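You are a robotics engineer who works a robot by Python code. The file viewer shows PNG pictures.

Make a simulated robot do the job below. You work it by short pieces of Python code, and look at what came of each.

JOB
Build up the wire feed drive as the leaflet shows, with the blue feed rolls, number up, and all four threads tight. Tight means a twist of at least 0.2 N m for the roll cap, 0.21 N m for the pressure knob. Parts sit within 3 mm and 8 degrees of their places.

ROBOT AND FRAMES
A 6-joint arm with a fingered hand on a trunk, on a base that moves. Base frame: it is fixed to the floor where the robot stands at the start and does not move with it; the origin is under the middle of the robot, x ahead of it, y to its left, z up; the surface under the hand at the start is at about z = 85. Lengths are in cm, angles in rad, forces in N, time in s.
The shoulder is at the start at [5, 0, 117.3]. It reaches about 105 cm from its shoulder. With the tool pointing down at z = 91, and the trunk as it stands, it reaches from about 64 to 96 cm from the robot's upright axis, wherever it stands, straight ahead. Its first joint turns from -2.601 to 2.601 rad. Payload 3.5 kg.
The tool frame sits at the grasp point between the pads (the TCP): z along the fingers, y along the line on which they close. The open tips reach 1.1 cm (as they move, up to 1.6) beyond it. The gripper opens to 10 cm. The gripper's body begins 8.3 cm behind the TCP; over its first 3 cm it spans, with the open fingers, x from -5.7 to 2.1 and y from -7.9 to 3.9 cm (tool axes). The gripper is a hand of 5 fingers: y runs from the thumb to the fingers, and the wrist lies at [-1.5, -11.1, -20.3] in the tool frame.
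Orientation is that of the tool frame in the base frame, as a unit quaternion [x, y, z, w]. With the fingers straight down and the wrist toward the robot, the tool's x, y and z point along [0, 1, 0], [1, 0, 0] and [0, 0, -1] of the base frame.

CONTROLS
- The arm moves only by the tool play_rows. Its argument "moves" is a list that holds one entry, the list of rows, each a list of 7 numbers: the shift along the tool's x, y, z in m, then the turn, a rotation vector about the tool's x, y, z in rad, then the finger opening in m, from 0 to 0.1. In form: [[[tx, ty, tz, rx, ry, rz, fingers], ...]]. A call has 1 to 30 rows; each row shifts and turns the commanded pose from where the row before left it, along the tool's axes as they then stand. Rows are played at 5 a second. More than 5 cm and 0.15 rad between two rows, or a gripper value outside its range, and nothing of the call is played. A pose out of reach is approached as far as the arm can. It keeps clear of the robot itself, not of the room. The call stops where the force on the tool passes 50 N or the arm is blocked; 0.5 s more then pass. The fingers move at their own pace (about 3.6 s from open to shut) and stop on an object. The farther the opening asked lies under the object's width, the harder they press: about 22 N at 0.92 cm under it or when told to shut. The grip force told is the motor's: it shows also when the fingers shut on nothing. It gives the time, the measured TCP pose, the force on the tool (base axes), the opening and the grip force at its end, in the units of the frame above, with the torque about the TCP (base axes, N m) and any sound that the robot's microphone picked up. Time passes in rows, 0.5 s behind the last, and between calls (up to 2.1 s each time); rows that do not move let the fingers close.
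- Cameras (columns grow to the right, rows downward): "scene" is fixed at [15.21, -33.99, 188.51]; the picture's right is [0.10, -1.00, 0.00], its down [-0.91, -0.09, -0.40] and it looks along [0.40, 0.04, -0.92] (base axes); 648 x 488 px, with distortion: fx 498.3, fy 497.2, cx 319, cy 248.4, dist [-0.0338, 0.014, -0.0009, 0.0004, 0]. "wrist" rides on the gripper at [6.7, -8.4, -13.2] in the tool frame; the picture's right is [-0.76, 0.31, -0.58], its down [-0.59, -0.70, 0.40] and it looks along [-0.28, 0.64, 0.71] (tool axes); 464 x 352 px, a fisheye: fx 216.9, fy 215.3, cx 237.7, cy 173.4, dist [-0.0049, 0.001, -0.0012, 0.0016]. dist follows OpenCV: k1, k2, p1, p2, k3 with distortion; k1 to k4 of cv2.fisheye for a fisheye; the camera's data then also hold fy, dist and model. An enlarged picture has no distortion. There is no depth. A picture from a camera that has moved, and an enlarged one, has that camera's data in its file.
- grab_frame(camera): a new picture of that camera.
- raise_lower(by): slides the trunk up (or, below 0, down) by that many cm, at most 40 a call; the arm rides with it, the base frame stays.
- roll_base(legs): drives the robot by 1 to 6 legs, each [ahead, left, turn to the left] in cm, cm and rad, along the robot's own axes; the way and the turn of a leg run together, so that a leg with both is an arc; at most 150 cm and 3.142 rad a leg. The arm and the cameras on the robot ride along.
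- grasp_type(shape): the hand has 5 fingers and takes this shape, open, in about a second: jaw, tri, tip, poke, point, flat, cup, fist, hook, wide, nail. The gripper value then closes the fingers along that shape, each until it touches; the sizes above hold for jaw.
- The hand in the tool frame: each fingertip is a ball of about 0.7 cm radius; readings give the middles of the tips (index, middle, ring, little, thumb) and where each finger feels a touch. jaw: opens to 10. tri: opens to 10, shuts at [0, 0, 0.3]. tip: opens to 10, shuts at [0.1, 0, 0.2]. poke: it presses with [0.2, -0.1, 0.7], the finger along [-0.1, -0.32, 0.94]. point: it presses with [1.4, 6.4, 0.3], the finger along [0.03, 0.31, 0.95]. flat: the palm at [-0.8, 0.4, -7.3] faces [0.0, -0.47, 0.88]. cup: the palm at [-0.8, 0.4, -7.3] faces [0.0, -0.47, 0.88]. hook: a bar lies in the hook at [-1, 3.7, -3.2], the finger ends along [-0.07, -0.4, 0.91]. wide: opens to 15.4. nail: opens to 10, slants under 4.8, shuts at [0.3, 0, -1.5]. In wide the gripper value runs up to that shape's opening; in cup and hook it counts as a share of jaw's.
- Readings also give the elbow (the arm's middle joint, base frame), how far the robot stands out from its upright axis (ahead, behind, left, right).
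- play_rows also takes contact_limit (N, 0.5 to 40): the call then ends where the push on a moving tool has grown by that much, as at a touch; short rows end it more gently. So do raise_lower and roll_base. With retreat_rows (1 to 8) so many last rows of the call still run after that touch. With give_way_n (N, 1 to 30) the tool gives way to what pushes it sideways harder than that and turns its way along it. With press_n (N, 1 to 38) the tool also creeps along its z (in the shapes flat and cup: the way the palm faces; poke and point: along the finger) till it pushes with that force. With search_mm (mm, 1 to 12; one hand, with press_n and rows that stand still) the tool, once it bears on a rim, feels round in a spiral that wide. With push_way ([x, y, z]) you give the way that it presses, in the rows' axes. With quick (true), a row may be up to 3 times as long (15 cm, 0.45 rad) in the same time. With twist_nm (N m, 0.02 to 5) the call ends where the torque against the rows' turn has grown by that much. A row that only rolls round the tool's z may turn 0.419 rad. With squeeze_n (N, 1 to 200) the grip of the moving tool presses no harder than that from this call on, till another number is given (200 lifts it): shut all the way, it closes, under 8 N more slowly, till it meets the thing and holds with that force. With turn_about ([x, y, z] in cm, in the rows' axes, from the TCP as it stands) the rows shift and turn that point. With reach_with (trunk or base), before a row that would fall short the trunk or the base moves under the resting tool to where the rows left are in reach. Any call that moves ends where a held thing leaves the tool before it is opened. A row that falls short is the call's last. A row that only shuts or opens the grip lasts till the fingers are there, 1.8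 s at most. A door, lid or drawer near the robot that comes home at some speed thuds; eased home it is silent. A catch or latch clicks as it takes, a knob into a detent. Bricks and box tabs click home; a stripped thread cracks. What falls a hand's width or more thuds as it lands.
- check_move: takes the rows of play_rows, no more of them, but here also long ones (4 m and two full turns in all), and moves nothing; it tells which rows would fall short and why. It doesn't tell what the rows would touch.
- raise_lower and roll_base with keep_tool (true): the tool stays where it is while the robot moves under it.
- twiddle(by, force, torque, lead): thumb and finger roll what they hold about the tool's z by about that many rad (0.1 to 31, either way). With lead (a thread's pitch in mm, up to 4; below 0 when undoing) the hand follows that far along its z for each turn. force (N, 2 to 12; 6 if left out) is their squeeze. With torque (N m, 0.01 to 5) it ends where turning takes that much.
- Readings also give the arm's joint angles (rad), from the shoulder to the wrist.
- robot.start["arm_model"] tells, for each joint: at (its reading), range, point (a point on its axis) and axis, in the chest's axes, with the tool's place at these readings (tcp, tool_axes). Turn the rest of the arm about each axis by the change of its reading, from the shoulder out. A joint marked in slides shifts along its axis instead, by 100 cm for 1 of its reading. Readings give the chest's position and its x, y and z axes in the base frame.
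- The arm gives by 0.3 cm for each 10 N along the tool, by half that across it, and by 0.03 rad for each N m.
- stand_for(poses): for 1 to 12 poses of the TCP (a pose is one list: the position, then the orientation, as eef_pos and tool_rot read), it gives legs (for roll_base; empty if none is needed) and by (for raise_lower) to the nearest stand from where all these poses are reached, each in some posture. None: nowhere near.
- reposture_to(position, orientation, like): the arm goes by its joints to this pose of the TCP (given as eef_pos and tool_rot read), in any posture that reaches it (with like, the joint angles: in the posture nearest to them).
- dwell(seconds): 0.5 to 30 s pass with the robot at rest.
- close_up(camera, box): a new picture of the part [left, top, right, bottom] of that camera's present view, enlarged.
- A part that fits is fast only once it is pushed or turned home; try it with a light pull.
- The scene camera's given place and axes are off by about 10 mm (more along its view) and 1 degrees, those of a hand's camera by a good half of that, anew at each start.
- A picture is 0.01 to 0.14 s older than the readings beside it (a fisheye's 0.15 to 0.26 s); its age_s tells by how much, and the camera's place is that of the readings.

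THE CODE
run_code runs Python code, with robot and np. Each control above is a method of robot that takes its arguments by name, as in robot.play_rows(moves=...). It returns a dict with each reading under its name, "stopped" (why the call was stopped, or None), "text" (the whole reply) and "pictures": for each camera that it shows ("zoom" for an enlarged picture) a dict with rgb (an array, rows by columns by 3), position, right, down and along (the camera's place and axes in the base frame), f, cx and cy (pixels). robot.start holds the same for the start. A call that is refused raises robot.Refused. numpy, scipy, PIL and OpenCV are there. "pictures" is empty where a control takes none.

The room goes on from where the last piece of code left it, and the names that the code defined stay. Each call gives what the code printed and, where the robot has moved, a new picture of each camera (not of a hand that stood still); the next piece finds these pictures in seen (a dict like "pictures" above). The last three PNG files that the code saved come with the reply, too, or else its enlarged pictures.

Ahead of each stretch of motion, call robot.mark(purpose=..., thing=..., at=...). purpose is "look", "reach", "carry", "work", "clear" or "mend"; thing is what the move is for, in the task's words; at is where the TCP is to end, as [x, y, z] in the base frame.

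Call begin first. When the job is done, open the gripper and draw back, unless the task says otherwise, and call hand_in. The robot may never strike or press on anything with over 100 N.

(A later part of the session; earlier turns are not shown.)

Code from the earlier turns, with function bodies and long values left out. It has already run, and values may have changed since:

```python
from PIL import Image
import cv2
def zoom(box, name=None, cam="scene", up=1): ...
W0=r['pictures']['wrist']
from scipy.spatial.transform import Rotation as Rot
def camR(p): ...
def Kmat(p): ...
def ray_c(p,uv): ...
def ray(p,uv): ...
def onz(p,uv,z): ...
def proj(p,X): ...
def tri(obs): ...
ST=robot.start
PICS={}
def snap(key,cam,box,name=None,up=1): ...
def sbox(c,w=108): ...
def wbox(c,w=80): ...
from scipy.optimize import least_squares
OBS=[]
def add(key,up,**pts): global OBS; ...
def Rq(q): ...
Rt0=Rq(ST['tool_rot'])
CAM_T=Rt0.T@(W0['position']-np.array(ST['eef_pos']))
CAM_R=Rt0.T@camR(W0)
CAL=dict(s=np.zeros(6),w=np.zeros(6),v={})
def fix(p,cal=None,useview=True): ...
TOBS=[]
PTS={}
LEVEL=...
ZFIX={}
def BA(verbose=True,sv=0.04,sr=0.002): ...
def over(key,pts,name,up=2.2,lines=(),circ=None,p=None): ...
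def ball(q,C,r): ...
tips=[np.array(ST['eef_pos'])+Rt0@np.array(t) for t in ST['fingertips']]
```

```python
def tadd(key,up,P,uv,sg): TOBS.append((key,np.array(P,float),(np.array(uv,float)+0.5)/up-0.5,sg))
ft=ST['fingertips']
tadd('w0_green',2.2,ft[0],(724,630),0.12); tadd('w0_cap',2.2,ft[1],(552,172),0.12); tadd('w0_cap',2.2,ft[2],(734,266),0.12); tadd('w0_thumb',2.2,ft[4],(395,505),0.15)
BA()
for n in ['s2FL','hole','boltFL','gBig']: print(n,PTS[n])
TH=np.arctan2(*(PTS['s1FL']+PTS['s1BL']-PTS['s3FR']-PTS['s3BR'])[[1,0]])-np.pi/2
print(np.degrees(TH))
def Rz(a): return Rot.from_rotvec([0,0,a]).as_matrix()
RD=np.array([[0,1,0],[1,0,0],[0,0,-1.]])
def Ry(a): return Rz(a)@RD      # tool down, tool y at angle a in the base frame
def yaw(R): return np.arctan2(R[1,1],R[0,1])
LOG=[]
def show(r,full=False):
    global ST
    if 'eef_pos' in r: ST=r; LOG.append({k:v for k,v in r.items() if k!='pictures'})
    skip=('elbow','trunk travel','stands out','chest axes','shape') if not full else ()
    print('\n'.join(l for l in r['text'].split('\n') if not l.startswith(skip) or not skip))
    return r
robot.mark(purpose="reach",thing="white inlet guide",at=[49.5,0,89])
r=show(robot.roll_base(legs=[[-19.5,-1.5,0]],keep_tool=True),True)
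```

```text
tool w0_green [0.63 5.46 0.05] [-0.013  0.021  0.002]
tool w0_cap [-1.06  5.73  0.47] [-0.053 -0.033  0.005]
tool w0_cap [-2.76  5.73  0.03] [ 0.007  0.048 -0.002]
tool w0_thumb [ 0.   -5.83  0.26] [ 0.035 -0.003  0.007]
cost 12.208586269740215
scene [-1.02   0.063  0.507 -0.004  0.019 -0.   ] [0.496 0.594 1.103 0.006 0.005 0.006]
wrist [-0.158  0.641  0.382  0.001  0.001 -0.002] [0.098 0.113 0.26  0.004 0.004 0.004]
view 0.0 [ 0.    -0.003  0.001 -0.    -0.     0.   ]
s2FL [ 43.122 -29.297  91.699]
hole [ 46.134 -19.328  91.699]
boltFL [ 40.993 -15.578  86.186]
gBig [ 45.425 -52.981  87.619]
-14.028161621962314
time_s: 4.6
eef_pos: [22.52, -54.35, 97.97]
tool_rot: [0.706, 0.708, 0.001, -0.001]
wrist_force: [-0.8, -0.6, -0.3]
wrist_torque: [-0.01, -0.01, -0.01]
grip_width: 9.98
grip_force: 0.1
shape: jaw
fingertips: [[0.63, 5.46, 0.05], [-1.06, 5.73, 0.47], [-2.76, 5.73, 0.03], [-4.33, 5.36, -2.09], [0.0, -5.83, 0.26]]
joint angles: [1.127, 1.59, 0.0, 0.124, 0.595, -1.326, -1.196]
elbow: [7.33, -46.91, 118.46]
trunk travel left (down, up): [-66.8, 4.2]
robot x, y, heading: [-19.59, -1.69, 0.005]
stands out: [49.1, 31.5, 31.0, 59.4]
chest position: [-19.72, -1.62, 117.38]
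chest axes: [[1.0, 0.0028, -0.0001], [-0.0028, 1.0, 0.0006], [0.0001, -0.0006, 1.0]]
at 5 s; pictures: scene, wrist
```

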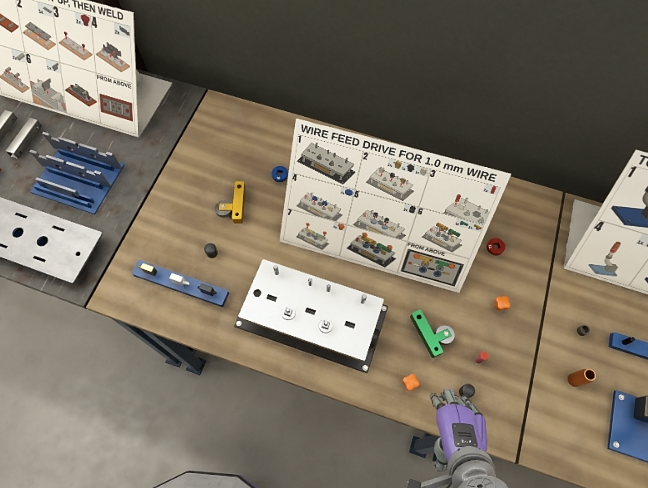

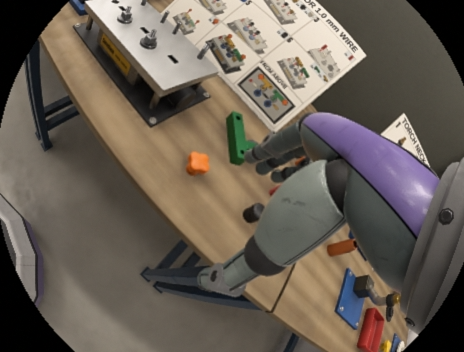

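```python
from scipy import ndimage as ndi
def gray(p): return cv2.cvtColor(p['rgb'],cv2.COLOR_RGB2GRAY).astype(float)
def edge_line(g,a,b,w=3,sign=0,frac=(0.15,0.85),n=25):
    a=np.array(a,float);b=np.array(b,float); d=(b-a)/np.linalg.norm(b-a); nn=np.array([-d[1],d[0]])
    s=np.arange(-w,w+.01,.1); P=[]
    for t in np.linspace(*frac,n):
        c=a+(b-a)*t; xy=c+np.outer(s,nn)
        if g.ndim==2:
            v=ndi.map_coordinates(g,[xy[:,1],xy[:,0]],order=1,mode='nearest'); dv=np.gradient(ndi.gaussian_filter1d(v,6))
            dv=np.abs(dv) if sign==0 else dv*sign
        else:
            dv=np.sqrt(sum(np.gradient(ndi.gaussian_filter1d(ndi.map_coordinates(g[...,k],[xy[:,1],xy[:,0]],order=1,mode='nearest'),6))**2 for k in range(3)))
        P.append(s[np.argmax(dv)])
    t=np.linspace(*frac,n); P=np.array(P); m=np.abs(P-np.median(P))<max(1.5,2*np.median(np.abs(P-np.median(P))))
    for _ in range(3):
        co=np.polyfit(t[m],P[m],1); e=np.abs(P-np.polyval(co,t)); m=e<max(0.3,2.5*np.median(e))
    return a+nn*co[1], b+nn*(co[0]+co[1])
def isect(l1,l2):
    h=lambda p:np.r_[p,1]; x=np.cross(np.cross(h(l1[0]),h(l1[1])),np.cross(h(l2[0]),h(l2[1]))); return x[:2]/x[2]
def refine_quad(p,Q,w=3,color=False):
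    g=p['rgb'].astype(float) if color else gray(p); Q=np.array(Q,float)
    for it in range(2):
        L=[edge_line(g,Q[i],Q[(i+1)%4],w if it==0 else 2) for i in range(4)]
        Q=np.array([isect(L[i-1],L[i]) for i in range(4)])
    return Q
def find_slot(key,s,search=25,store=True):
    p=PICS[key]; names=[s+c for c in('BL','BR','FR','FL')]
    Q=proj(fix(p),[PTS[n] for n in names]); g=gray(p)
    m=np.zeros(g.shape,np.uint8); cv2.fillPoly(m,[np.round(Q).astype(np.int32)],1)
    ring=cv2.dilate(m,np.ones((7,7),np.uint8))-m; inn=m-cv2.erode(m,np.ones((7,7),np.uint8))
    yi,xi=np.nonzero(inn); yr,xr=np.nonzero(ring); H,Wd=g.shape; best=(-1e9,)
    for dy in range(-search,search+1):
        for dx in range(-search,search+1):
            sc=g[np.clip(yr+dy,0,H-1),np.clip(xr+dx,0,Wd-1)].mean()-g[np.clip(yi+dy,0,H-1),np.clip(xi+dx,0,Wd-1)].mean()
            if sc>best[0]: best=(sc,dx,dy)
    Q2=refine_quad(p,Q+best[1:]); print(key,s,np.round(best,1),np.round(Q2-Q,1).tolist())
    if store: add(key,1,**dict(zip(names,Q2)))
    return Q2
find_slot('s_plL','s1',4);find_slot('s_plL','s2',4);find_slot('s_plR','s3',4);find_slot('w0_plR','s3',4);find_slot('w0_plR','s2',4)
p=snap('w1_plR','wrist',wbox((172,55),80))
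find_slot('w1_plR','s3');find_slot('w1_plR','s2')
Rt=Rq(ST['tool_rot']); print(Rt.T@(p['position']-ST['eef_pos']), p['position']-W0['position'])
BA()
Image.fromarray(PICS['s_rack']['rgb']).resize((648*2,488*2),Image.LANCZOS).save('a.png')
```

```text
s_plL s1 [163.1   0.    0. ] [[-0.5, 0.1], [0.3, 0.4], [-0.4, 0.3], [-1.1, 0.3]]
s_plL s2 [163.   0.   1.] [[-0.2, 0.4], [-0.3, 0.4], [-0.4, 0.8], [-0.6, 0.8]]
s_plR s3 [161.   0.   0.] [[-0.1, 0.1], [-0.2, 0.5], [-0.4, 0.7], [-0.4, 0.2]]
w0_plR s3 [94.1  0.   0. ] [[0.3, 0.2], [-0.2, 0.3], [-0.2, -0.0], [0.2, 0.0]]
w0_plR s2 [96.6 -1.   0. ] [[-0.0, 0.3], [0.0, 0.2], [-0.1, -0.0], [0.1, 0.2]]
w1_plR s3 [84.9 -1.  -2. ] [[0.0, -1.4], [-0.5, -1.4], [-0.5, -1.6], [0.0, -1.7]]
w1_plR s2 [94.7  0.  -1. ] [[0.1, -1.4], [-0.0, -1.5], [-0.1, -1.9], [0.0, -1.6]]
[  6.662  -8.431 -13.361] [ 0.04  0.17 -0.05]
tool w0_green [0.63 5.46 0.05] [-0.013  0.02   0.002]
tool w0_cap [-1.06  5.73  0.47] [-0.053 -0.033  0.005]
tool w0_cap [-2.76  5.73  0.03] [ 0.006  0.049 -0.002]
tool w0_thumb [ 0.   -5.83  0.26] [ 0.034 -0.004  0.007]
cost 13.251994968554564
scene [-1.097  0.048  0.534 -0.004  0.02  -0.001] [0.501 0.594 1.106 0.006 0.005 0.006]
wrist [-0.166  0.635  0.383  0.001  0.001 -0.002] [0.097 0.112 0.26  0.004 0.004 0.004]
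view 0.0 [ 0.008  0.012  0.006  0.    -0.001  0.   ]
view 4.6 [-0.008 -0.015 -0.006 -0.     0.     0.   ]
at 5 s; pictures: a.png
```

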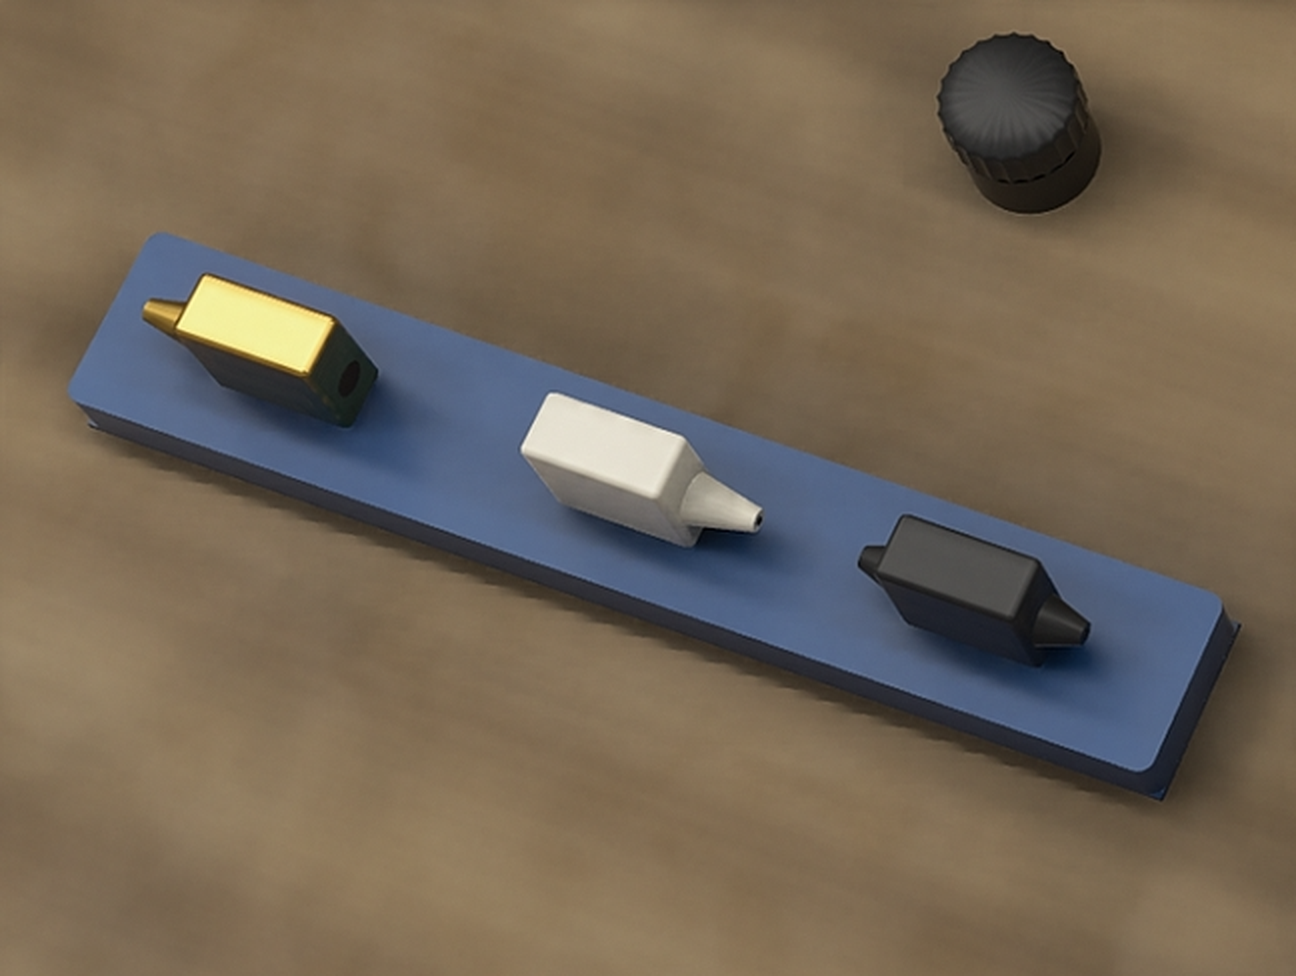

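```python
def d2o(uv,up): return (np.array(uv,float)+0.5)/up-0.5
def height(p,top,bot,zbot):
    B=onz(p,bot,zbot); d=ray(p,top)[0]; o=p['position']
    t=((B[:2]-o[:2])@d[:2])/(d[:2]@d[:2]); return o+t*d
q=fix(PICS['s_rack'])
print('green bottom',height(fix(PICS['w0_green']),d2o((483,690),2.2),d2o((570,619),2.2),PTS['gBig'][2]))
ZT=85.4
print('rack top',height(q,d2o((1150,775),2),d2o((1163,800),2),ZT))
print('guide top',height(q,d2o((657,499),2),d2o((693,548),2),86.9))
GQ={'white':[(550,391),(686,436),(657,499),(519,452)],'brass':[(203,272),(337,317),(305,379),(172,332)],'black':[(903,513),(1041,559),(1016,622),(877,575)]}
for n,Q in GQ.items():
    X=onz(q,d2o(Q,2),89.2); e=(X[0]+X[3]-X[1]-X[2])/2
    print(n,X.mean(0),np.linalg.norm(e),np.linalg.norm(X[0]+X[1]-X[2]-X[3])/2,np.degrees(np.arctan2(e[1],e[0]))-90)
X=onz(q,d2o([(175,235),(1210,590),(85,404),(1135,770)],2),86.9); print(np.degrees(np.arctan2(*(X[0]-X[1])[[1,0]]))-90,np.degrees(np.arctan2(*(X[2]-X[3])[[1,0]]))-90)

WR=np.array([-1.5,-11.1,-20.3])
def shoulder(): return np.array(ST['chest position'])+np.array(ST['chest axes'][0])*5.04
def cur(): return np.array(ST['eef_pos'],float),Rq(ST['tool_rot'])
def to_rows(P0,R0,poses,g):
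    rows=[]; g=np.broadcast_to(g,len(poses))
    for (P,R),gg in zip(poses,g):
        rows.append([*map(float,R0.T@(P-P0)/100),*map(float,Rot.from_matrix(R0.T@R).as_rotvec()),float(gg)/100]); P0,R0=P,R
    return rows
def plan(wps,start=None,v=3.6,w=0.12,acc=0.3,blend=3.0,vend=0.15):
    """wps: list of (P,R). Rounded corners, eased speed. Gives poses at 5 Hz."""
    P0,R0=start or cur()
    K=[np.r_[P0,0,0,0]]; Rp=R0; rv=np.zeros(3)
    for P,R in wps:
        r=Rot.from_matrix(R@R0.T).as_rotvec(); K.append(np.r_[P,r])
    K=np.array(K); D=[K[0]]
    for i in range(1,len(K)-1):
        a,b,c=K[i-1],K[i],K[i+1]; la=np.linalg.norm((b-a)[:3])+1e-9; lb=np.linalg.norm((c-b)[:3])+1e-9
        bl=blend[i-1] if np.ndim(blend) else blend
        s=b+(a-b)*min(bl/la,.5 if i>1 else .9); e=b+(c-b)*min(bl/lb,.5 if i<len(K)-2 else .9)
        D+=list(np.linspace(D[-1],s,30)[1:])
        D+=[(1-t)**2*s+2*t*(1-t)*b+t*t*e for t in np.linspace(0,1,20)[1:]]
    D+=list(np.linspace(D[-1],K[-1],60)[1:]); D=np.array(D)
    dd=np.diff(D,axis=0); ds=np.maximum(np.maximum(np.linalg.norm(dd[:,:3],axis=1)/v,np.linalg.norm(dd[:,3:],axis=1)/w),1e-9)
    s=np.r_[0,np.cumsum(ds)]; sm=(s[1:]+s[:-1])/2
    sp=np.minimum(1,np.minimum(np.sqrt(vend**2+2*acc*sm),np.sqrt(vend**2*.3+1.4*acc*(s[-1]-sm))))
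    t=np.r_[0,np.cumsum(ds/sp)]; n=max(1,int(np.ceil(t[-1])))
    tt=np.linspace(0,t[-1],n+1)[1:]
    Z=np.array([np.interp(tt,t,D[:,k]) for k in range(6)]).T
    return [(z[:3],Rot.from_rotvec(z[3:]).as_matrix()@R0) for z in Z]
def reach(poses,sh=None):
    sh=shoulder() if sh is None else sh
    out=[]
    for P,R in poses:
        a=P+R@WR-sh; d=np.linalg.norm(a); out.append((d,np.arccos(a@R@np.array([0,.6016,.7988])/d)))
    out=np.array(out); return 'n=%d wrist dist %.1f..%.1f (48..81) bend %.2f..%.2f'%(len(poses),out[:,0].min(),out[:,0].max(),out[:,1].min(),out[:,1].max())
Gw=onz(q,d2o(GQ['white'],2),89.2).mean(0)
ps=plan([(np.array([43,-33,102.]),Ry(TH*0.5)),(np.r_[Gw[:2]+[0,-6],99],Ry(TH)),(np.r_[Gw[:2],93.0],Ry(TH))],blend=[14,4])
print(reach(ps)); print(np.array([p for p,_ in ps]))
print(robot.check_move(moves=[to_rows(*cur(),ps,4.0)])['text'])
```

```text
green bottom [ 37.568 -56.269  85.267]
rack top [ 44.275 -11.614  86.906]
guide top [47.674 -2.757 89.547]
white [48.704 -1.502 89.2  ] 2.644741390545489 1.231896777289864 -13.576332111726401
brass [50.341  5.1   89.2  ] 2.6254881162375914 1.2326848071424001 -14.020028567366907
black [47.044 -8.148 89.2  ] 2.6340921836740074 1.2061905507594213 -13.57244259391544
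-14.010484247943694 -14.073300900413827
n=21 wrist dist 52.1..59.8 (48..81) bend 0.88..1.31
[[ 23.304 -53.532  98.124]
 [ 24.797 -51.976  98.418]
 [ 27.004 -49.675  98.852]
 [ 29.45  -47.126  99.334]
 [ 31.896 -44.576  99.815]
 [ 34.33  -42.013 100.288]
 [ 36.63  -39.318 100.678]
 [ 38.752 -36.467 100.961]
 [ 40.659 -33.46  101.122]
 [ 42.341 -30.317 101.16 ]
 [ 43.77  -27.053 101.067]
 [ 44.939 -23.693 100.845]
 [ 45.849 -20.264 100.501]
 [ 46.623 -16.807 100.095]
 [ 47.396 -13.349  99.688]
 [ 48.143  -9.902  99.185]
 [ 48.603  -6.726  97.823]
 [ 48.704  -4.495  95.993]
 [ 48.704  -2.973  94.471]
 [ 48.704  -1.976  93.474]
 [ 48.704  -1.502  93.   ]]
every row is in reach
fingertips at the last pose, as now bent (base frame): [[54.2, -2.3, 93.1], [54.0, -4.0, 92.7], [53.6, -5.6, 93.1], [52.8, -7.0, 95.2], [43.1, -0.1, 92.8]]
at 5 s; pictures: scene, wrist
```

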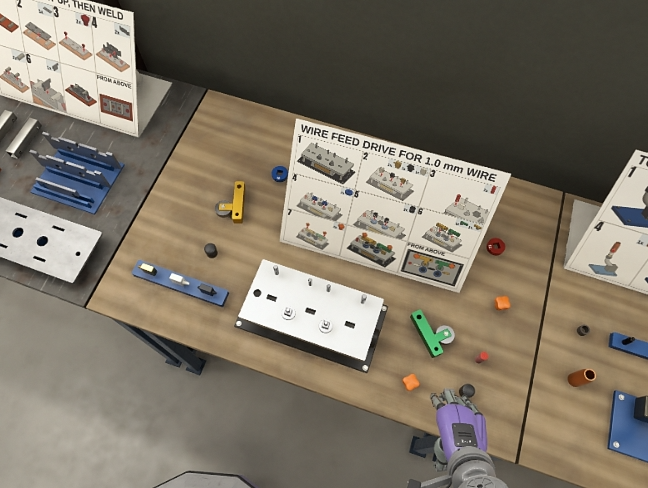

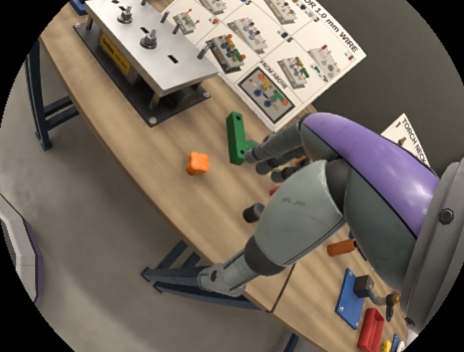

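```python
CMD=None
def go(wps,g,start=None,hold=0,pk={},**kw):
    global CMD
    st=start or cur()
    ps=plan(wps,st,**pk); ps+= [ps[-1]]*hold
    if callable(g): g=g(len(ps))
    rows=to_rows(*st,ps,g); print(reach(ps))
    for i in range(0,len(rows),30):
        r=robot.play_rows(moves=[rows[i:i+30]],**kw)
        if r['stopped']: break
    show(r); CMD=ps[-1]
    P,R=cur(); print('err',P-CMD[0],Rot.from_matrix(R@CMD[1].T).as_rotvec())
    return r
robot.mark(purpose="reach",thing="white wire guide",at=[48.7,-1.5,88.4])
show(robot.grasp_type(shape="tri"))
r=go([(np.array([43,-33,102.]),Ry(TH*0.5)),(np.r_[Gw[:2]+[0,-6],99],Ry(TH)),(np.r_[Gw[:2],93.0],Ry(TH))],4.0,pk=dict(blend=[14,4]))
```

```text
time_s: 5.5
eef_pos: [22.51, -54.35, 97.97]
tool_rot: [0.706, 0.708, 0.001, -0.001]
wrist_force: [0.0, -0.8, 0.2]
wrist_torque: [-0.01, 0.01, 0.04]
grip_width: 9.98
grip_force: 0.1
fingertips: [[0.83, 5.54, -0.01], [-0.93, 5.66, 0.4], [-2.44, -1.49, -3.58], [-3.55, -1.39, -4.06], [0.0, -5.83, 0.26]]
joint angles: [1.127, 1.59, 0.0, 0.124, 0.595, -1.326, -1.197]
robot x, y, heading: [-19.58, -1.69, 0.005]
chest position: [-19.71, -1.62, 117.38]
n=21 wrist dist 52.1..59.8 (48..81) bend 0.88..1.31
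time_s: 10.8
eef_pos: [48.91, -1.45, 92.97]
tool_rot: [0.788, 0.616, 0.002, 0.0]
wrist_force: [-0.4, 0.0, -0.7]
wrist_torque: [0.02, -0.01, -0.01]
grip_width: 3.97
grip_force: 0.1
fingertips: [[0.85, 2.72, 0.4], [-0.89, 2.75, 0.41], [-2.42, -1.7, -4.11], [-3.43, -1.57, -4.84], [0.0, -2.86, 0.3]]
joint angles: [-0.019, 1.496, 0.0, 0.044, -0.209, -0.874, 0.353]
joints allow a turn about the tool's z of: [2.094, -2.618]
robot x, y, heading: [-19.58, -1.69, 0.005]
chest position: [-19.49, -1.49, 117.14]
err [ 0.206  0.052 -0.03 ] [ 0.002 -0.003  0.001]
at 11 s; pictures: scene, wrist
```

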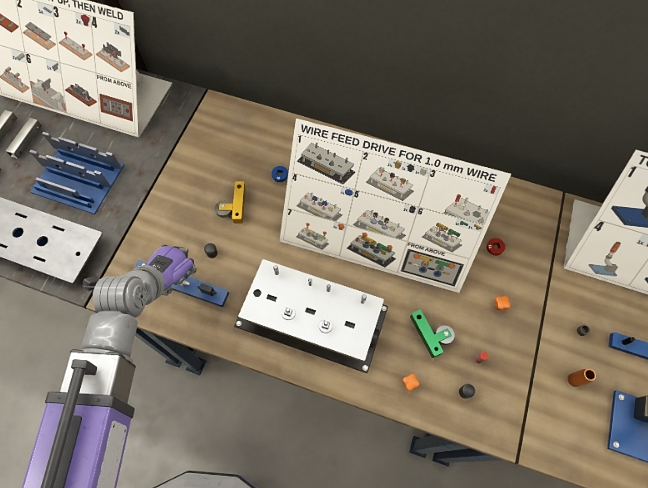

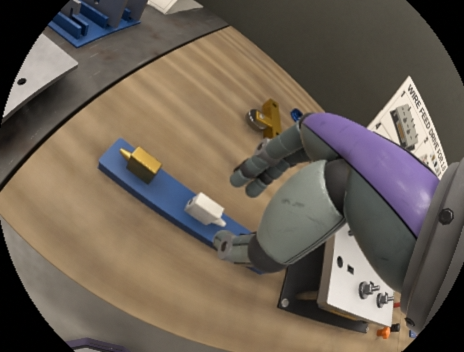

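```python
snap('w2_g','wrist',wbox((224,205),100),'a.png',2.2)
snap('w2_far','wrist',wbox((285,110),80),'b.png',2.2)
snap('w2_pl','wrist',wbox((355,280),90),'c.png',2.2)
snap('w2_brass','wrist',wbox((142,165),70))
snap('w2_white','wrist',wbox((205,208),70))
snap('s_cap2','scene',sbox((475,375),80))
Rt=Rq(ST['tool_rot']); print(Rt.T@(PICS['w2_g']['position']-ST['eef_pos']))
```

```text
[  6.758  -8.552 -13.29 ]
at 11 s; pictures: a.png, b.png, c.png
```

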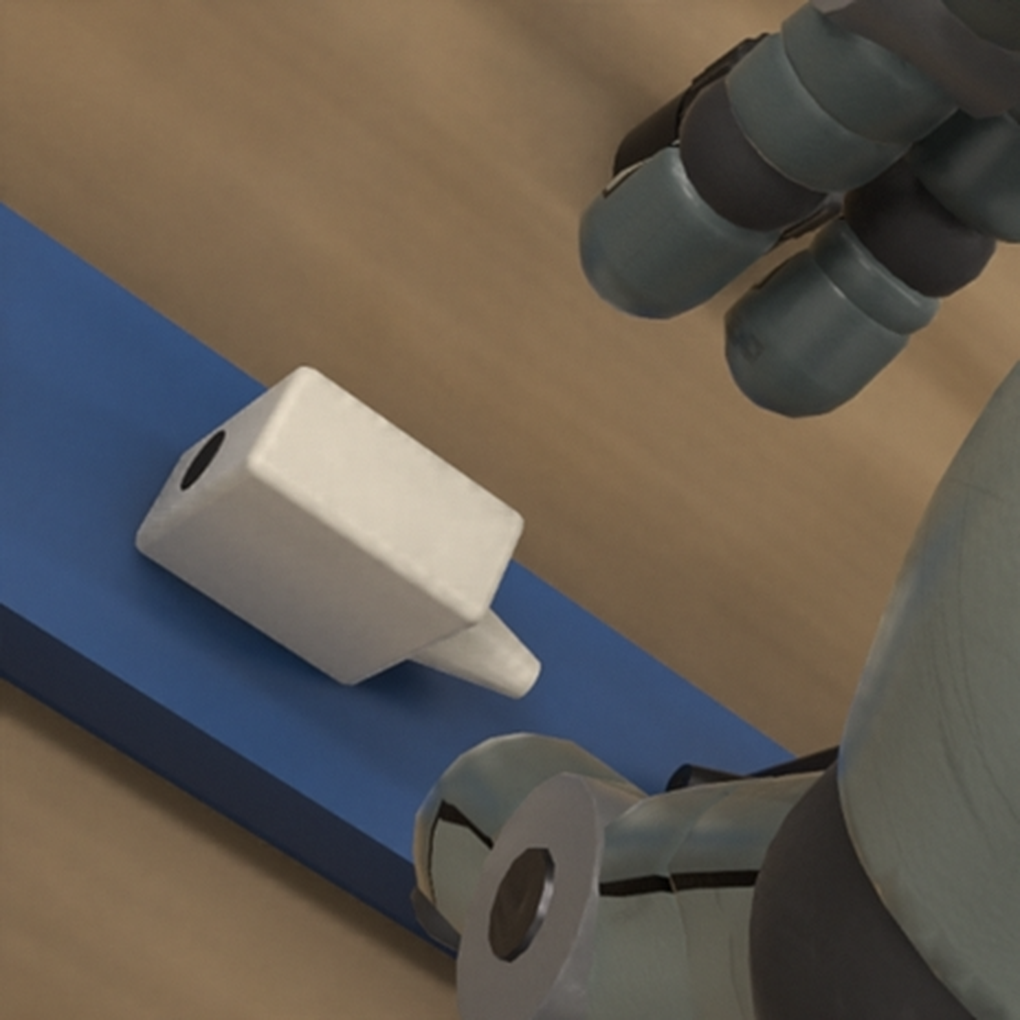

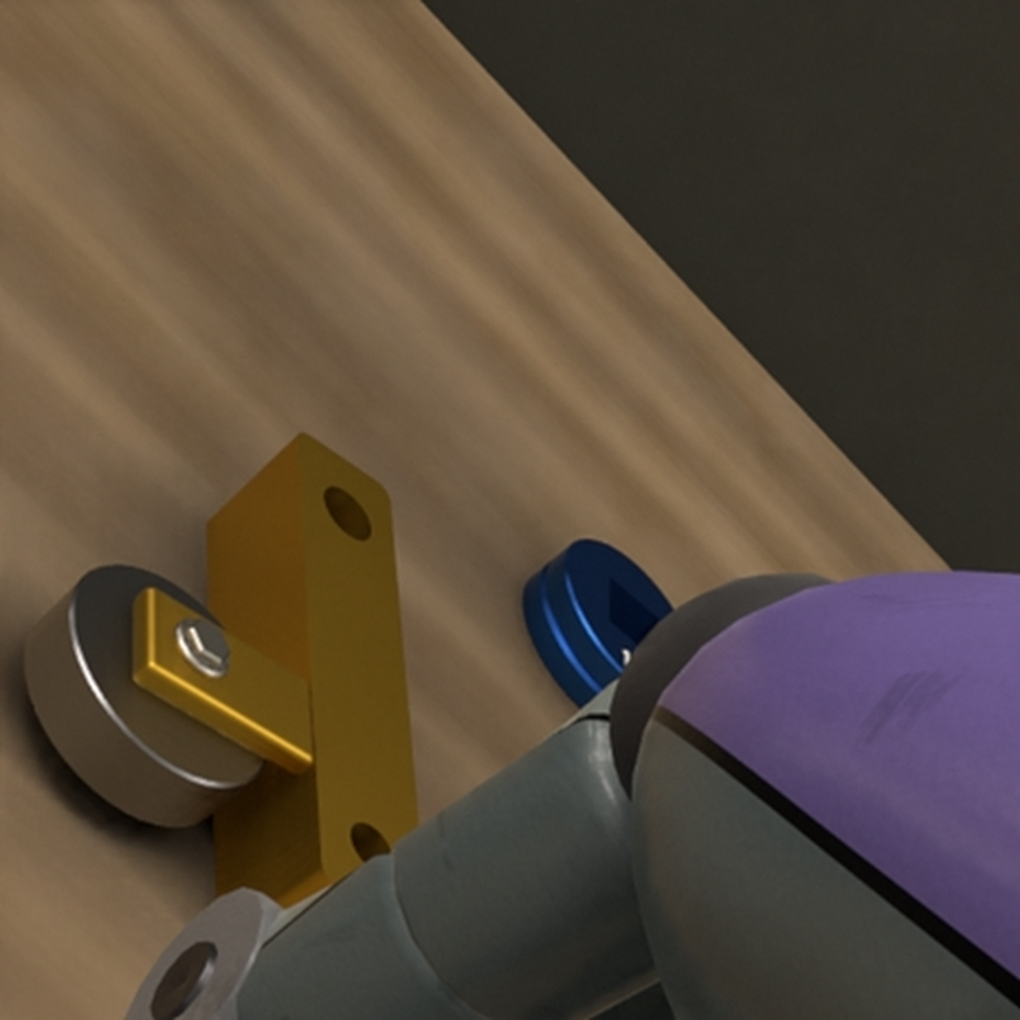

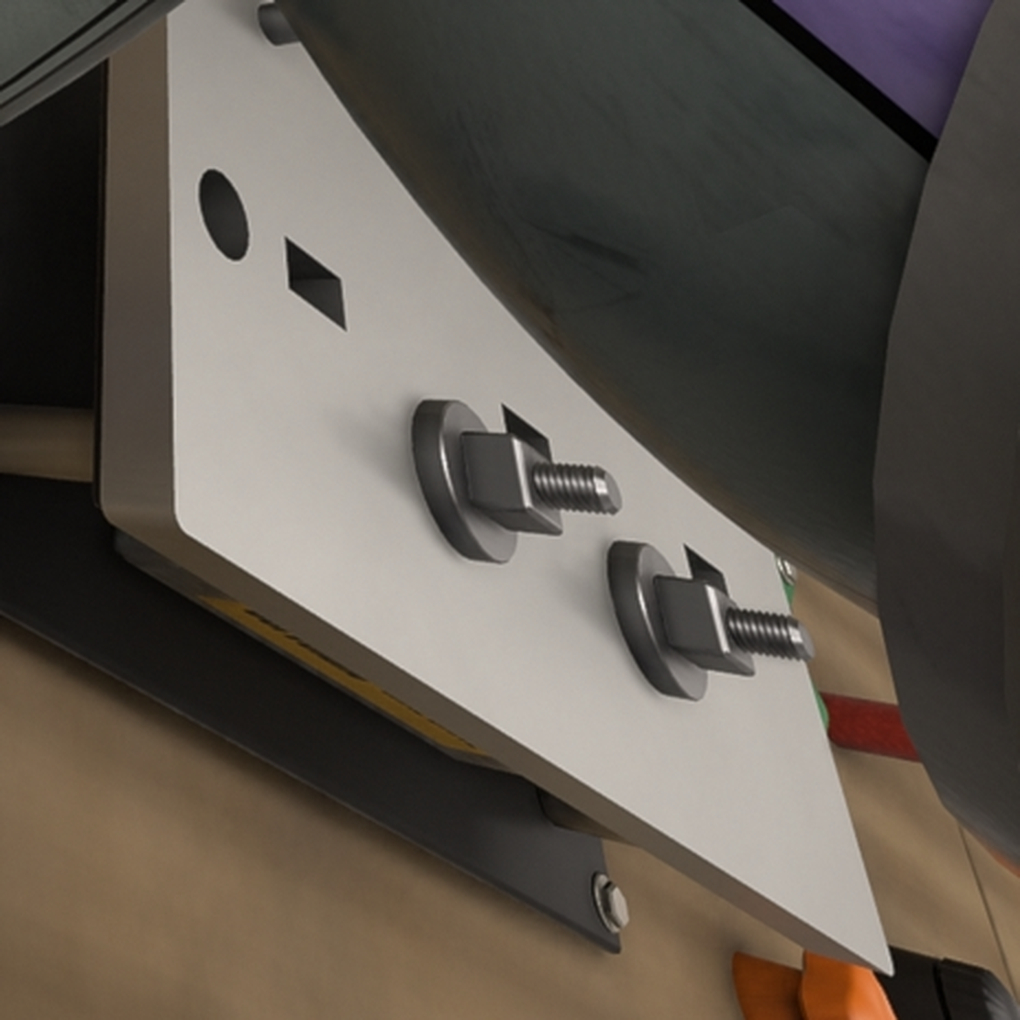

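```python
add('w2_pl',2.2,hole=(223.5,214.5),s2BL=(502,403),s3BL=(685,545),shL=(613,492),shR=(808,640))
find_slot('w2_pl','s1')
add('w2_far',2.2,yBig=(347.5,513))
add('s_yel',1.7,yBig=(649.5,186),ySm=(619,570))
LEVEL[-1]=['gBig','gSm','yBig','ySm']
add('w2_g',2.2,wBL=(301,362),wBR=(527,520),wFR=(479,622),wFL=(249,464))
add('s_rack',2,wBL=(550,391),wBR=(686,436),wFR=(657,499),wFL=(519,452))
LEVEL.append(['wBL','wBR','wFR','wFL'])
ft=ST['fingertips']
tadd('w2_g',2.2,ft[0],(659,241),0.1); tadd('w2_g',2.2,ft[1],(803,340),0.1); tadd('w2_g',2.2,ft[4],(524,843),0.12)
BA()
for n in ['s1FL','hole','boltFL','gBig','wBL','wBR','wFR','wFL']: print(n,PTS[n])
def tipsW(st=None):
    st=st or ST
    return [np.array(st['eef_pos'])+Rq(st['tool_rot'])@np.array(t) for t in st['fingertips']]
over('w2_g',[PTS[n] for n in ['wBL','wBR','wFR','wFL']],'a.png',lines=[ball(fix(PICS['w2_g']),t,r) for t,r in zip(np.array(tipsW())[[0,1,4]],[.7,.7,.8])])
Gw=np.mean([PTS[n] for n in ['wBL','wBR','wFR','wFL']],0); print(Gw)
```

```text
w2_pl s1 [ 71.1 -13.  -25. ] [[-14.4, -28.7], [-14.0, -27.8], [-14.7, -29.3], [-14.8, -29.8]]
w0_plate rms 0.039 [('studL', np.float64(0.067))]
tool w0_green [0.63 5.46 0.05] [-0.068  0.062  0.009]
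tool w0_cap [-1.06  5.73  0.47] [-0.097  0.003  0.011]
tool w0_cap [-2.76  5.73  0.03] [-0.027  0.075  0.004]
tool w0_thumb [ 0.   -5.83  0.26] [ 0.044  0.095 -0.045]
tool w2_g [0.85 2.72 0.4 ] [ 0.023 -0.114  0.003]
tool w2_g [-0.89  2.75  0.41] [ 0.025 -0.042  0.001]
tool w2_g [ 0.   -2.86  0.3 ] [ 0.051  0.023 -0.004]
cost 22.33721887788181
scene [-0.765 -0.167 -1.167  0.004  0.017  0.012] [0.343 0.353 0.266 0.003 0.003 0.002]
wrist [-0.14   0.526  0.466 -0.002  0.003  0.005] [0.063 0.074 0.228 0.003 0.002 0.002]
view 0.0 [ 0.009  0.016  0.012 -0.    -0.001 -0.001]
view 4.6 [-0.001 -0.018 -0.003 -0.     0.    -0.001]
view 10.8 [-0.008  0.    -0.01   0.001  0.     0.001]
s1FL [ 46.235 -20.855  91.401]
hole [ 47.289 -18.884  91.4  ]
boltFL [ 42.111 -14.951  85.75 ]
gBig [ 46.145 -53.234  87.239]
wBL [50.982  0.455 89.223]
wBR [50.296 -2.202 89.224]
wFR [49.102 -1.873 89.224]
wFL [49.792  0.745 89.224]
[50.043 -0.719 89.224]
at 11 s; pictures: a.png
```

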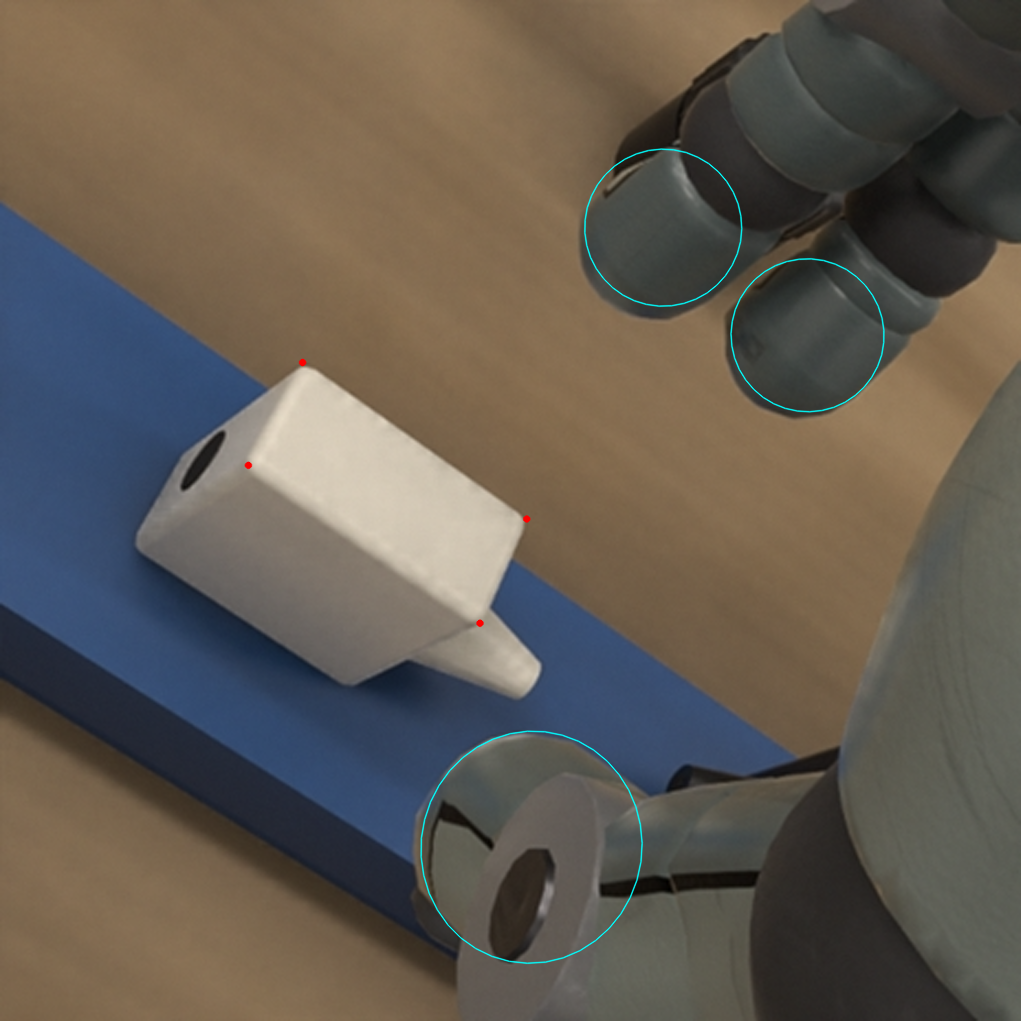

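```python
def frame():
    global TH,U,V,ZP
    TH=np.arctan2(*(PTS['s1FL']+PTS['s1BL']-PTS['s3FR']-PTS['s3BR'])[[1,0]])-np.pi/2
    U=Rz(TH)[:,0]; V=Rz(TH)[:,1]; ZP=PTS['s2FL'][2]
    print('TH',np.degrees(TH),'ZP',ZP)
def slot(s): return np.mean([PTS[s+c] for c in('BL','BR','FR','FL')],0)
frame()
print(height(fix(PICS['w2_g']),d2o((134,545),2.2),d2o((249,464),2.2),Gw[2]),height(fix(PICS['w2_g']),d2o((348,687),2.2),d2o((479,622),2.2),Gw[2]))
print([slot(s) for s in('s1','s2','s3')], np.linalg.norm(PTS['s2FL']-PTS['s2FR']),np.linalg.norm(PTS['s2FL']-PTS['s2BL']))
Z=np.array([0,0,1.])
robot.mark(purpose="reach",thing="white wire guide",at=list(Gw-0.65*Z))
r=go([(Gw+1.8*Z,Ry(TH)),(Gw-0.65*Z,Ry(TH))],lambda n:np.linspace(4,2.8,n),pk=dict(v=1.6,blend=1.2))
snap('w3_g','wrist',wbox((228,203),80),'a.png',2.2)
over('w3_g',[PTS[n] for n in ['wBL','wBR','wFR','wFL']],'a.png',lines=[ball(fix(PICS['w3_g']),t,r) for t,r in zip(np.array(tipsW())[[0,1,4]],[.7,.7,.8])])
```

```text
TH -14.828536077111346 ZP 91.40053735641307
[49.803  0.734 86.566] [49.098 -1.873 86.568]
[array([ 46.48, -21.98,  91.4 ]), array([ 44.305, -30.192,  91.401]), array([ 42.13 , -38.411,  91.401])] 2.0673734626480296 1.0666392904520774
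n=7 wrist dist 52.6..54.1 (48..81) bend 0.81..0.87
time_s: 12.6
eef_pos: [50.0, -0.88, 88.63]
tool_rot: [0.792, 0.61, -0.001, 0.0]
wrist_force: [-0.3, -0.5, -0.6]
wrist_torque: [0.0, 0.01, -0.02]
grip_width: 2.86
grip_force: 0.1
fingertips: [[0.93, 2.15, 0.38], [-0.96, 2.18, 0.3], [-2.34, -1.71, -4.1], [-3.27, -1.61, -4.9], [-0.02, -2.26, 0.3]]
joint angles: [-0.033, 1.417, 0.0, 0.061, -0.244, -0.81, 0.408]
joints allow a turn about the tool's z of: [2.094, -2.793]
robot x, y, heading: [-19.58, -1.69, 0.005]
chest position: [-19.49, -1.49, 117.14]
err [-0.043 -0.161  0.056] [-0.001  0.002  0.001]
at 13 s; pictures: scene, wrist, a.png
```

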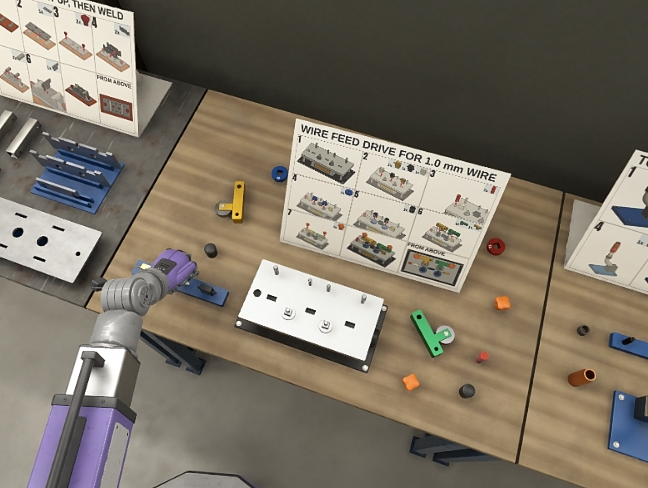

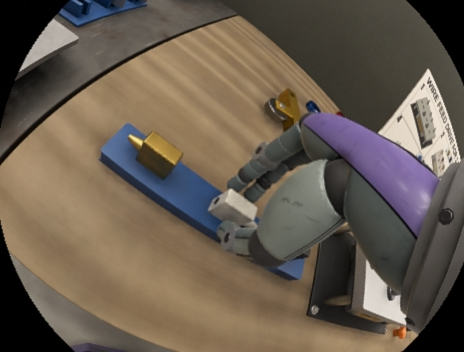

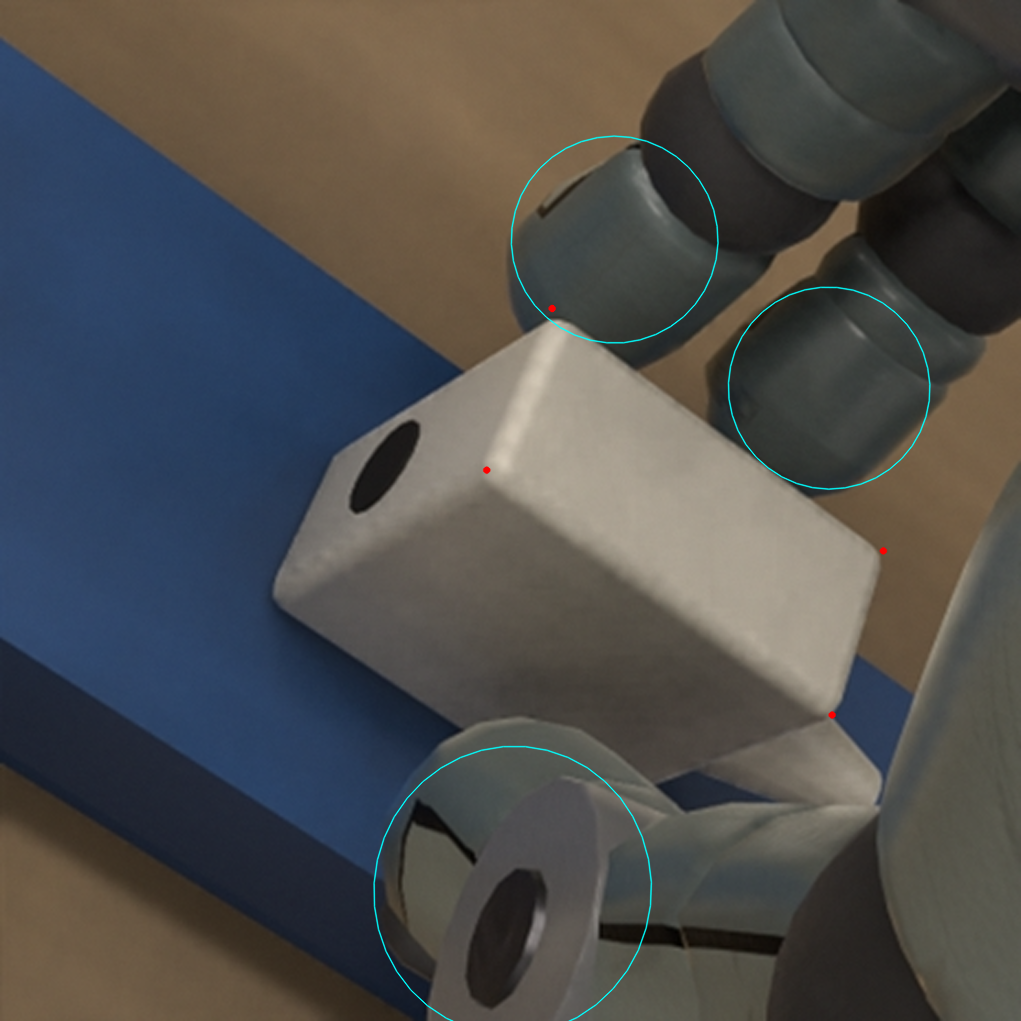

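```python
snap('w3_far','wrist',wbox((320,110),80),'b.png',2.2)
snap('w3_brass','wrist',wbox((155,155),70))
P,R=cur(); d=R.T@(Gw-0.65*Z-P)/100
r=show(robot.play_rows(moves=[[[d[0],d[1],0,0,0,0,0.02]]+[[0,0,0,0,0,0,0.0]]*3],squeeze_n=16))
snap('w4_g','wrist',wbox((228,203),80))
over('w4_g',[PTS[n] for n in ['wBL','wBR','wFR','wFL']],'a.png',lines=[ball(fix(PICS['w4_g']),t,r) for t,r in zip(np.array(tipsW())[[0,1,4]],[.7,.7,.8])])
```

```text
time_s: 14.9
eef_pos: [49.93, -0.78, 88.69]
tool_rot: [0.792, 0.61, -0.001, 0.0]
wrist_force: [1.0, 0.1, 0.7]
mean force: [1.12, -0.16, 0.11]
wrist_torque: [0.05, -0.01, -0.01]
grip_width: 1.14
grip_force: 16.6
fingertips: [[0.9, 1.16, 0.28], [-1.01, 1.23, 0.41], [-2.35, -2.03, -5.04], [-3.05, -1.79, -6.0], [0.1, -1.09, 0.14]]
touch: [[0.98, 0.8, 0.16], [-0.9, 0.72, 0.35], -, -, [0.03, -0.52, 0.24]]
joint angles: [-0.037, 1.417, 0.0, 0.061, -0.246, -0.81, 0.412]
joints allow a turn about the tool's z of: [2.094, -2.793]
robot x, y, heading: [-19.58, -1.69, 0.005]
chest position: [-19.47, -1.48, 117.14]
at 15 s; pictures: scene, wrist, b.png, a.png
```

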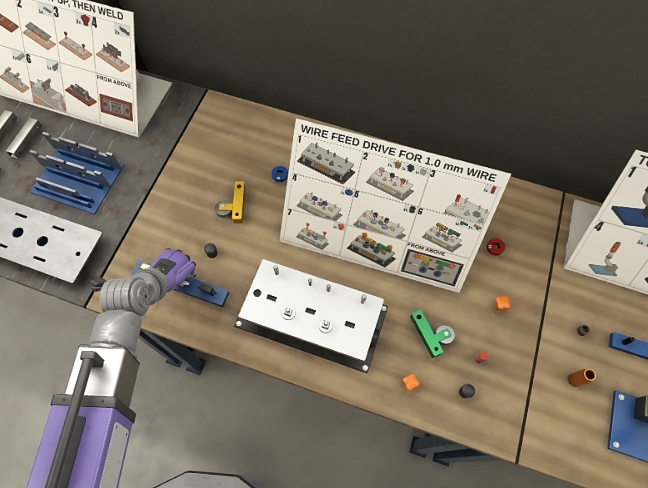

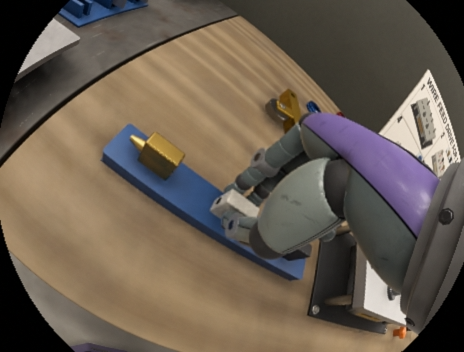

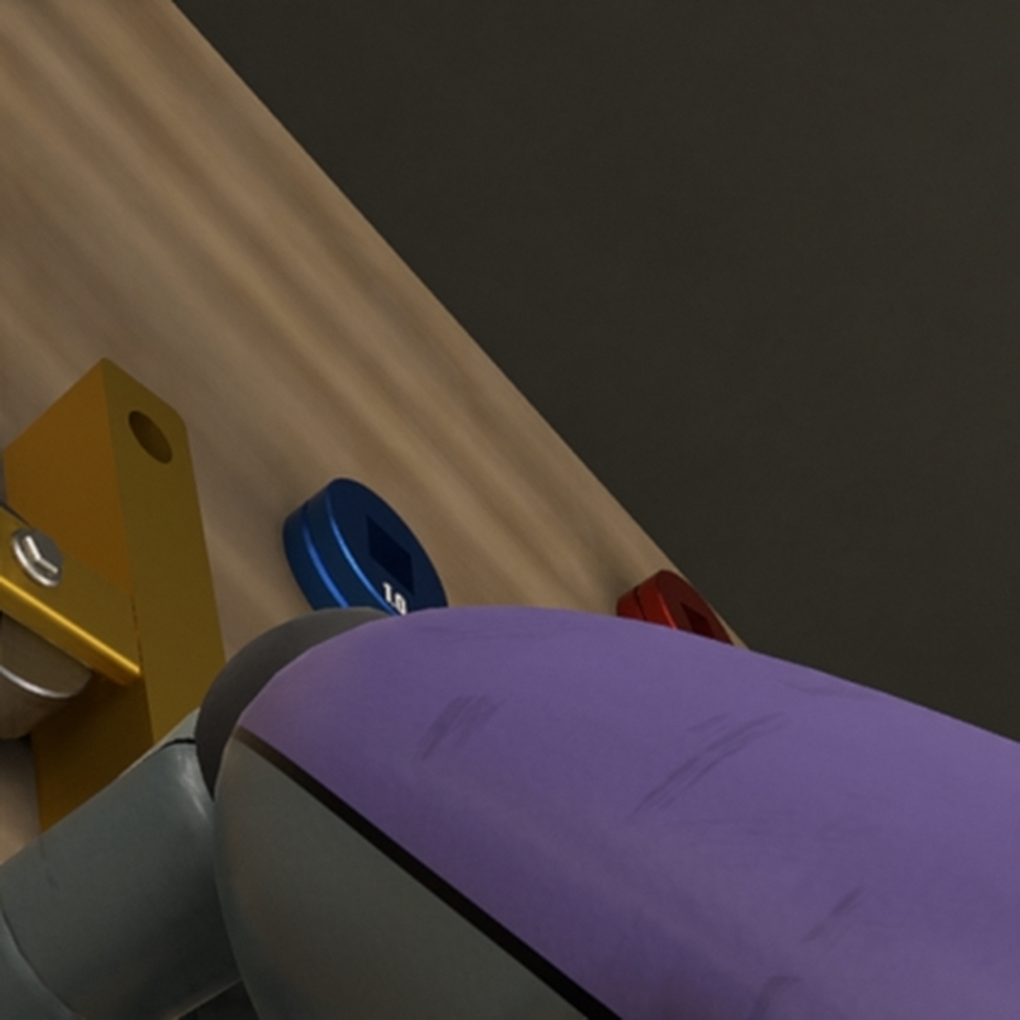

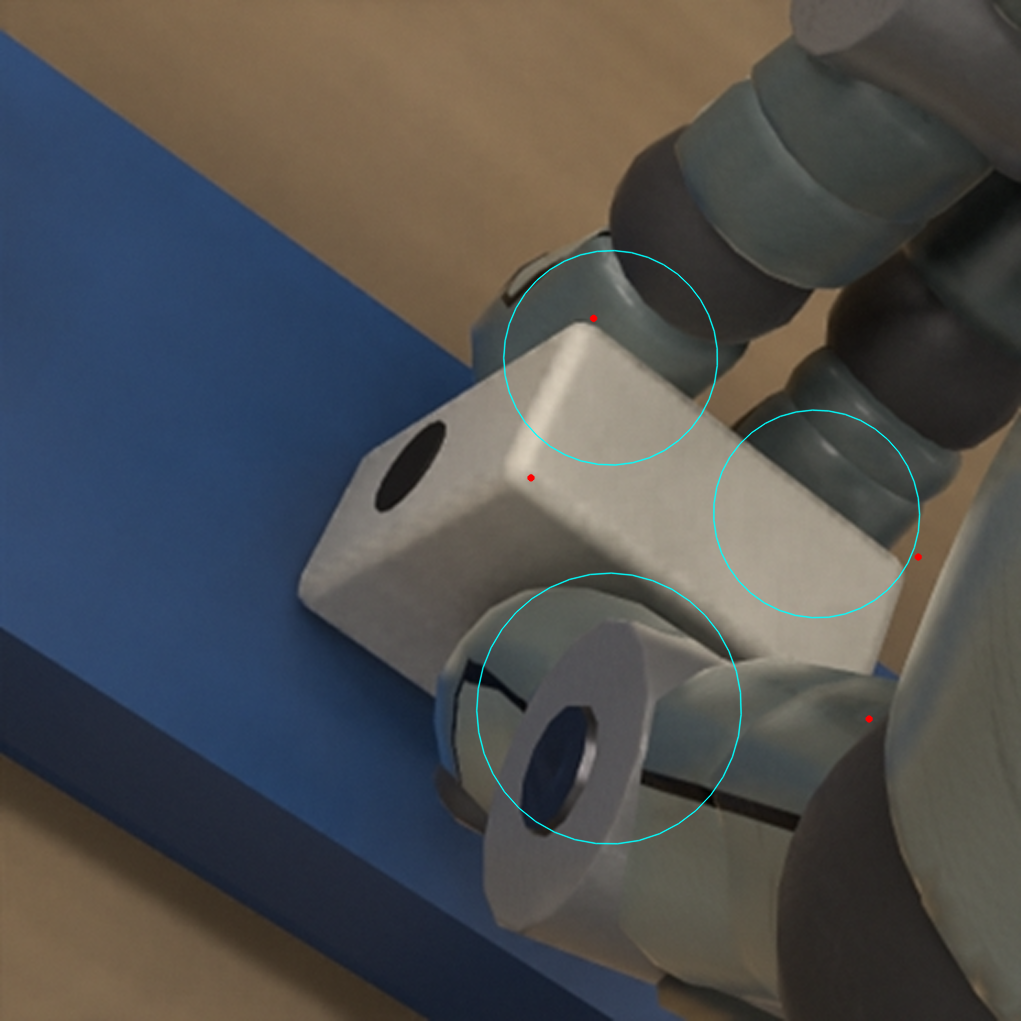

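```python
def updCAM():
    global CAM_T,CAM_R
    d={p['t']:p for p in PICS.values() if p['cam']=='wrist'}
    A=np.array([Rq(p['q']).T@(p['position']-p['eef']) for p in d.values()])
    CAM_T=A.mean(0); CAM_R=Rot.from_matrix([Rq(p['q']).T@camR(p) for p in d.values()]).mean().as_matrix()
    print('CAM_T',CAM_T,A.std(0),len(A))
updCAM()
def toolpose(key,useview=True):
    """tool pose belonging to a wrist picture, from the camera's data"""
    p=PICS[key]; R=camR(p)@CAM_R.T; P=p['position']-R@CAM_T
    v=CAL['v'].get(p['t']) if useview else None
    if v is not None:
        D=Rot.from_rotvec(v[3:]).as_matrix(); P=p['eef']+D@(P-p['eef'])+v[:3]; R=D@R
    return P,R
def tcam(key):
    p=dict(PICS[key]); p['position']=CAM_T; p['right'],p['down'],p['along']=CAM_R.T
    return fix(p,useview=False)
S1=slot('s1'); P,R=cur(); Pg=P.copy()
robot.mark(purpose="carry",thing="white wire guide",at=[S1[0],S1[1],93.5])
r=go([(P+7.8*Z,R),(np.r_[S1[:2]+3*V[:2],96.6],Ry(TH)),(np.r_[S1[:2],95.6],Ry(TH))],0.0,pk=dict(blend=[5,2],acc=0.2),hold=1)
snap('w5_g','wrist',wbox((222,207),80),'a.png',2.2)
snap('w5_w','wrist',wbox((230,190),150),'b.png',2.2)
```

```text
CAM_T [  6.733  -8.506 -13.282] [0.078 0.051 0.06 ] 5
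n=14 wrist dist 52.4..53.8 (48..81) bend 0.83..0.94
time_s: 16.5
eef_pos: [48.81, -8.2, 96.71]
tool_rot: [0.792, 0.611, 0.0, 0.0]
wrist_force: [0.5, -0.5, 1.2]
wrist_torque: [0.02, 0.0, 0.01]
grip_width: 0.35
grip_force: 0.2
fingertips: [[0.89, 1.1, 0.3], [-0.91, 0.61, 0.44], [-2.53, -1.56, -4.23], [-3.37, -1.59, -4.89], [0.03, -0.76, 0.35]]
joint angles: [0.106, 1.569, 0.0, 0.045, -0.112, -0.932, 0.19]
joints allow a turn about the tool's z of: [2.094, -2.269]
robot x, y, heading: [-19.58, -1.69, 0.005]
chest position: [-19.49, -1.53, 117.14]
stopped in row 6: the held thing left the tool; the commanded pose is now the measured one
err [ 2.33 13.78  1.11] [ 0.    -0.     0.002]
at 17 s; pictures: scene, wrist, a.png, b.png
```

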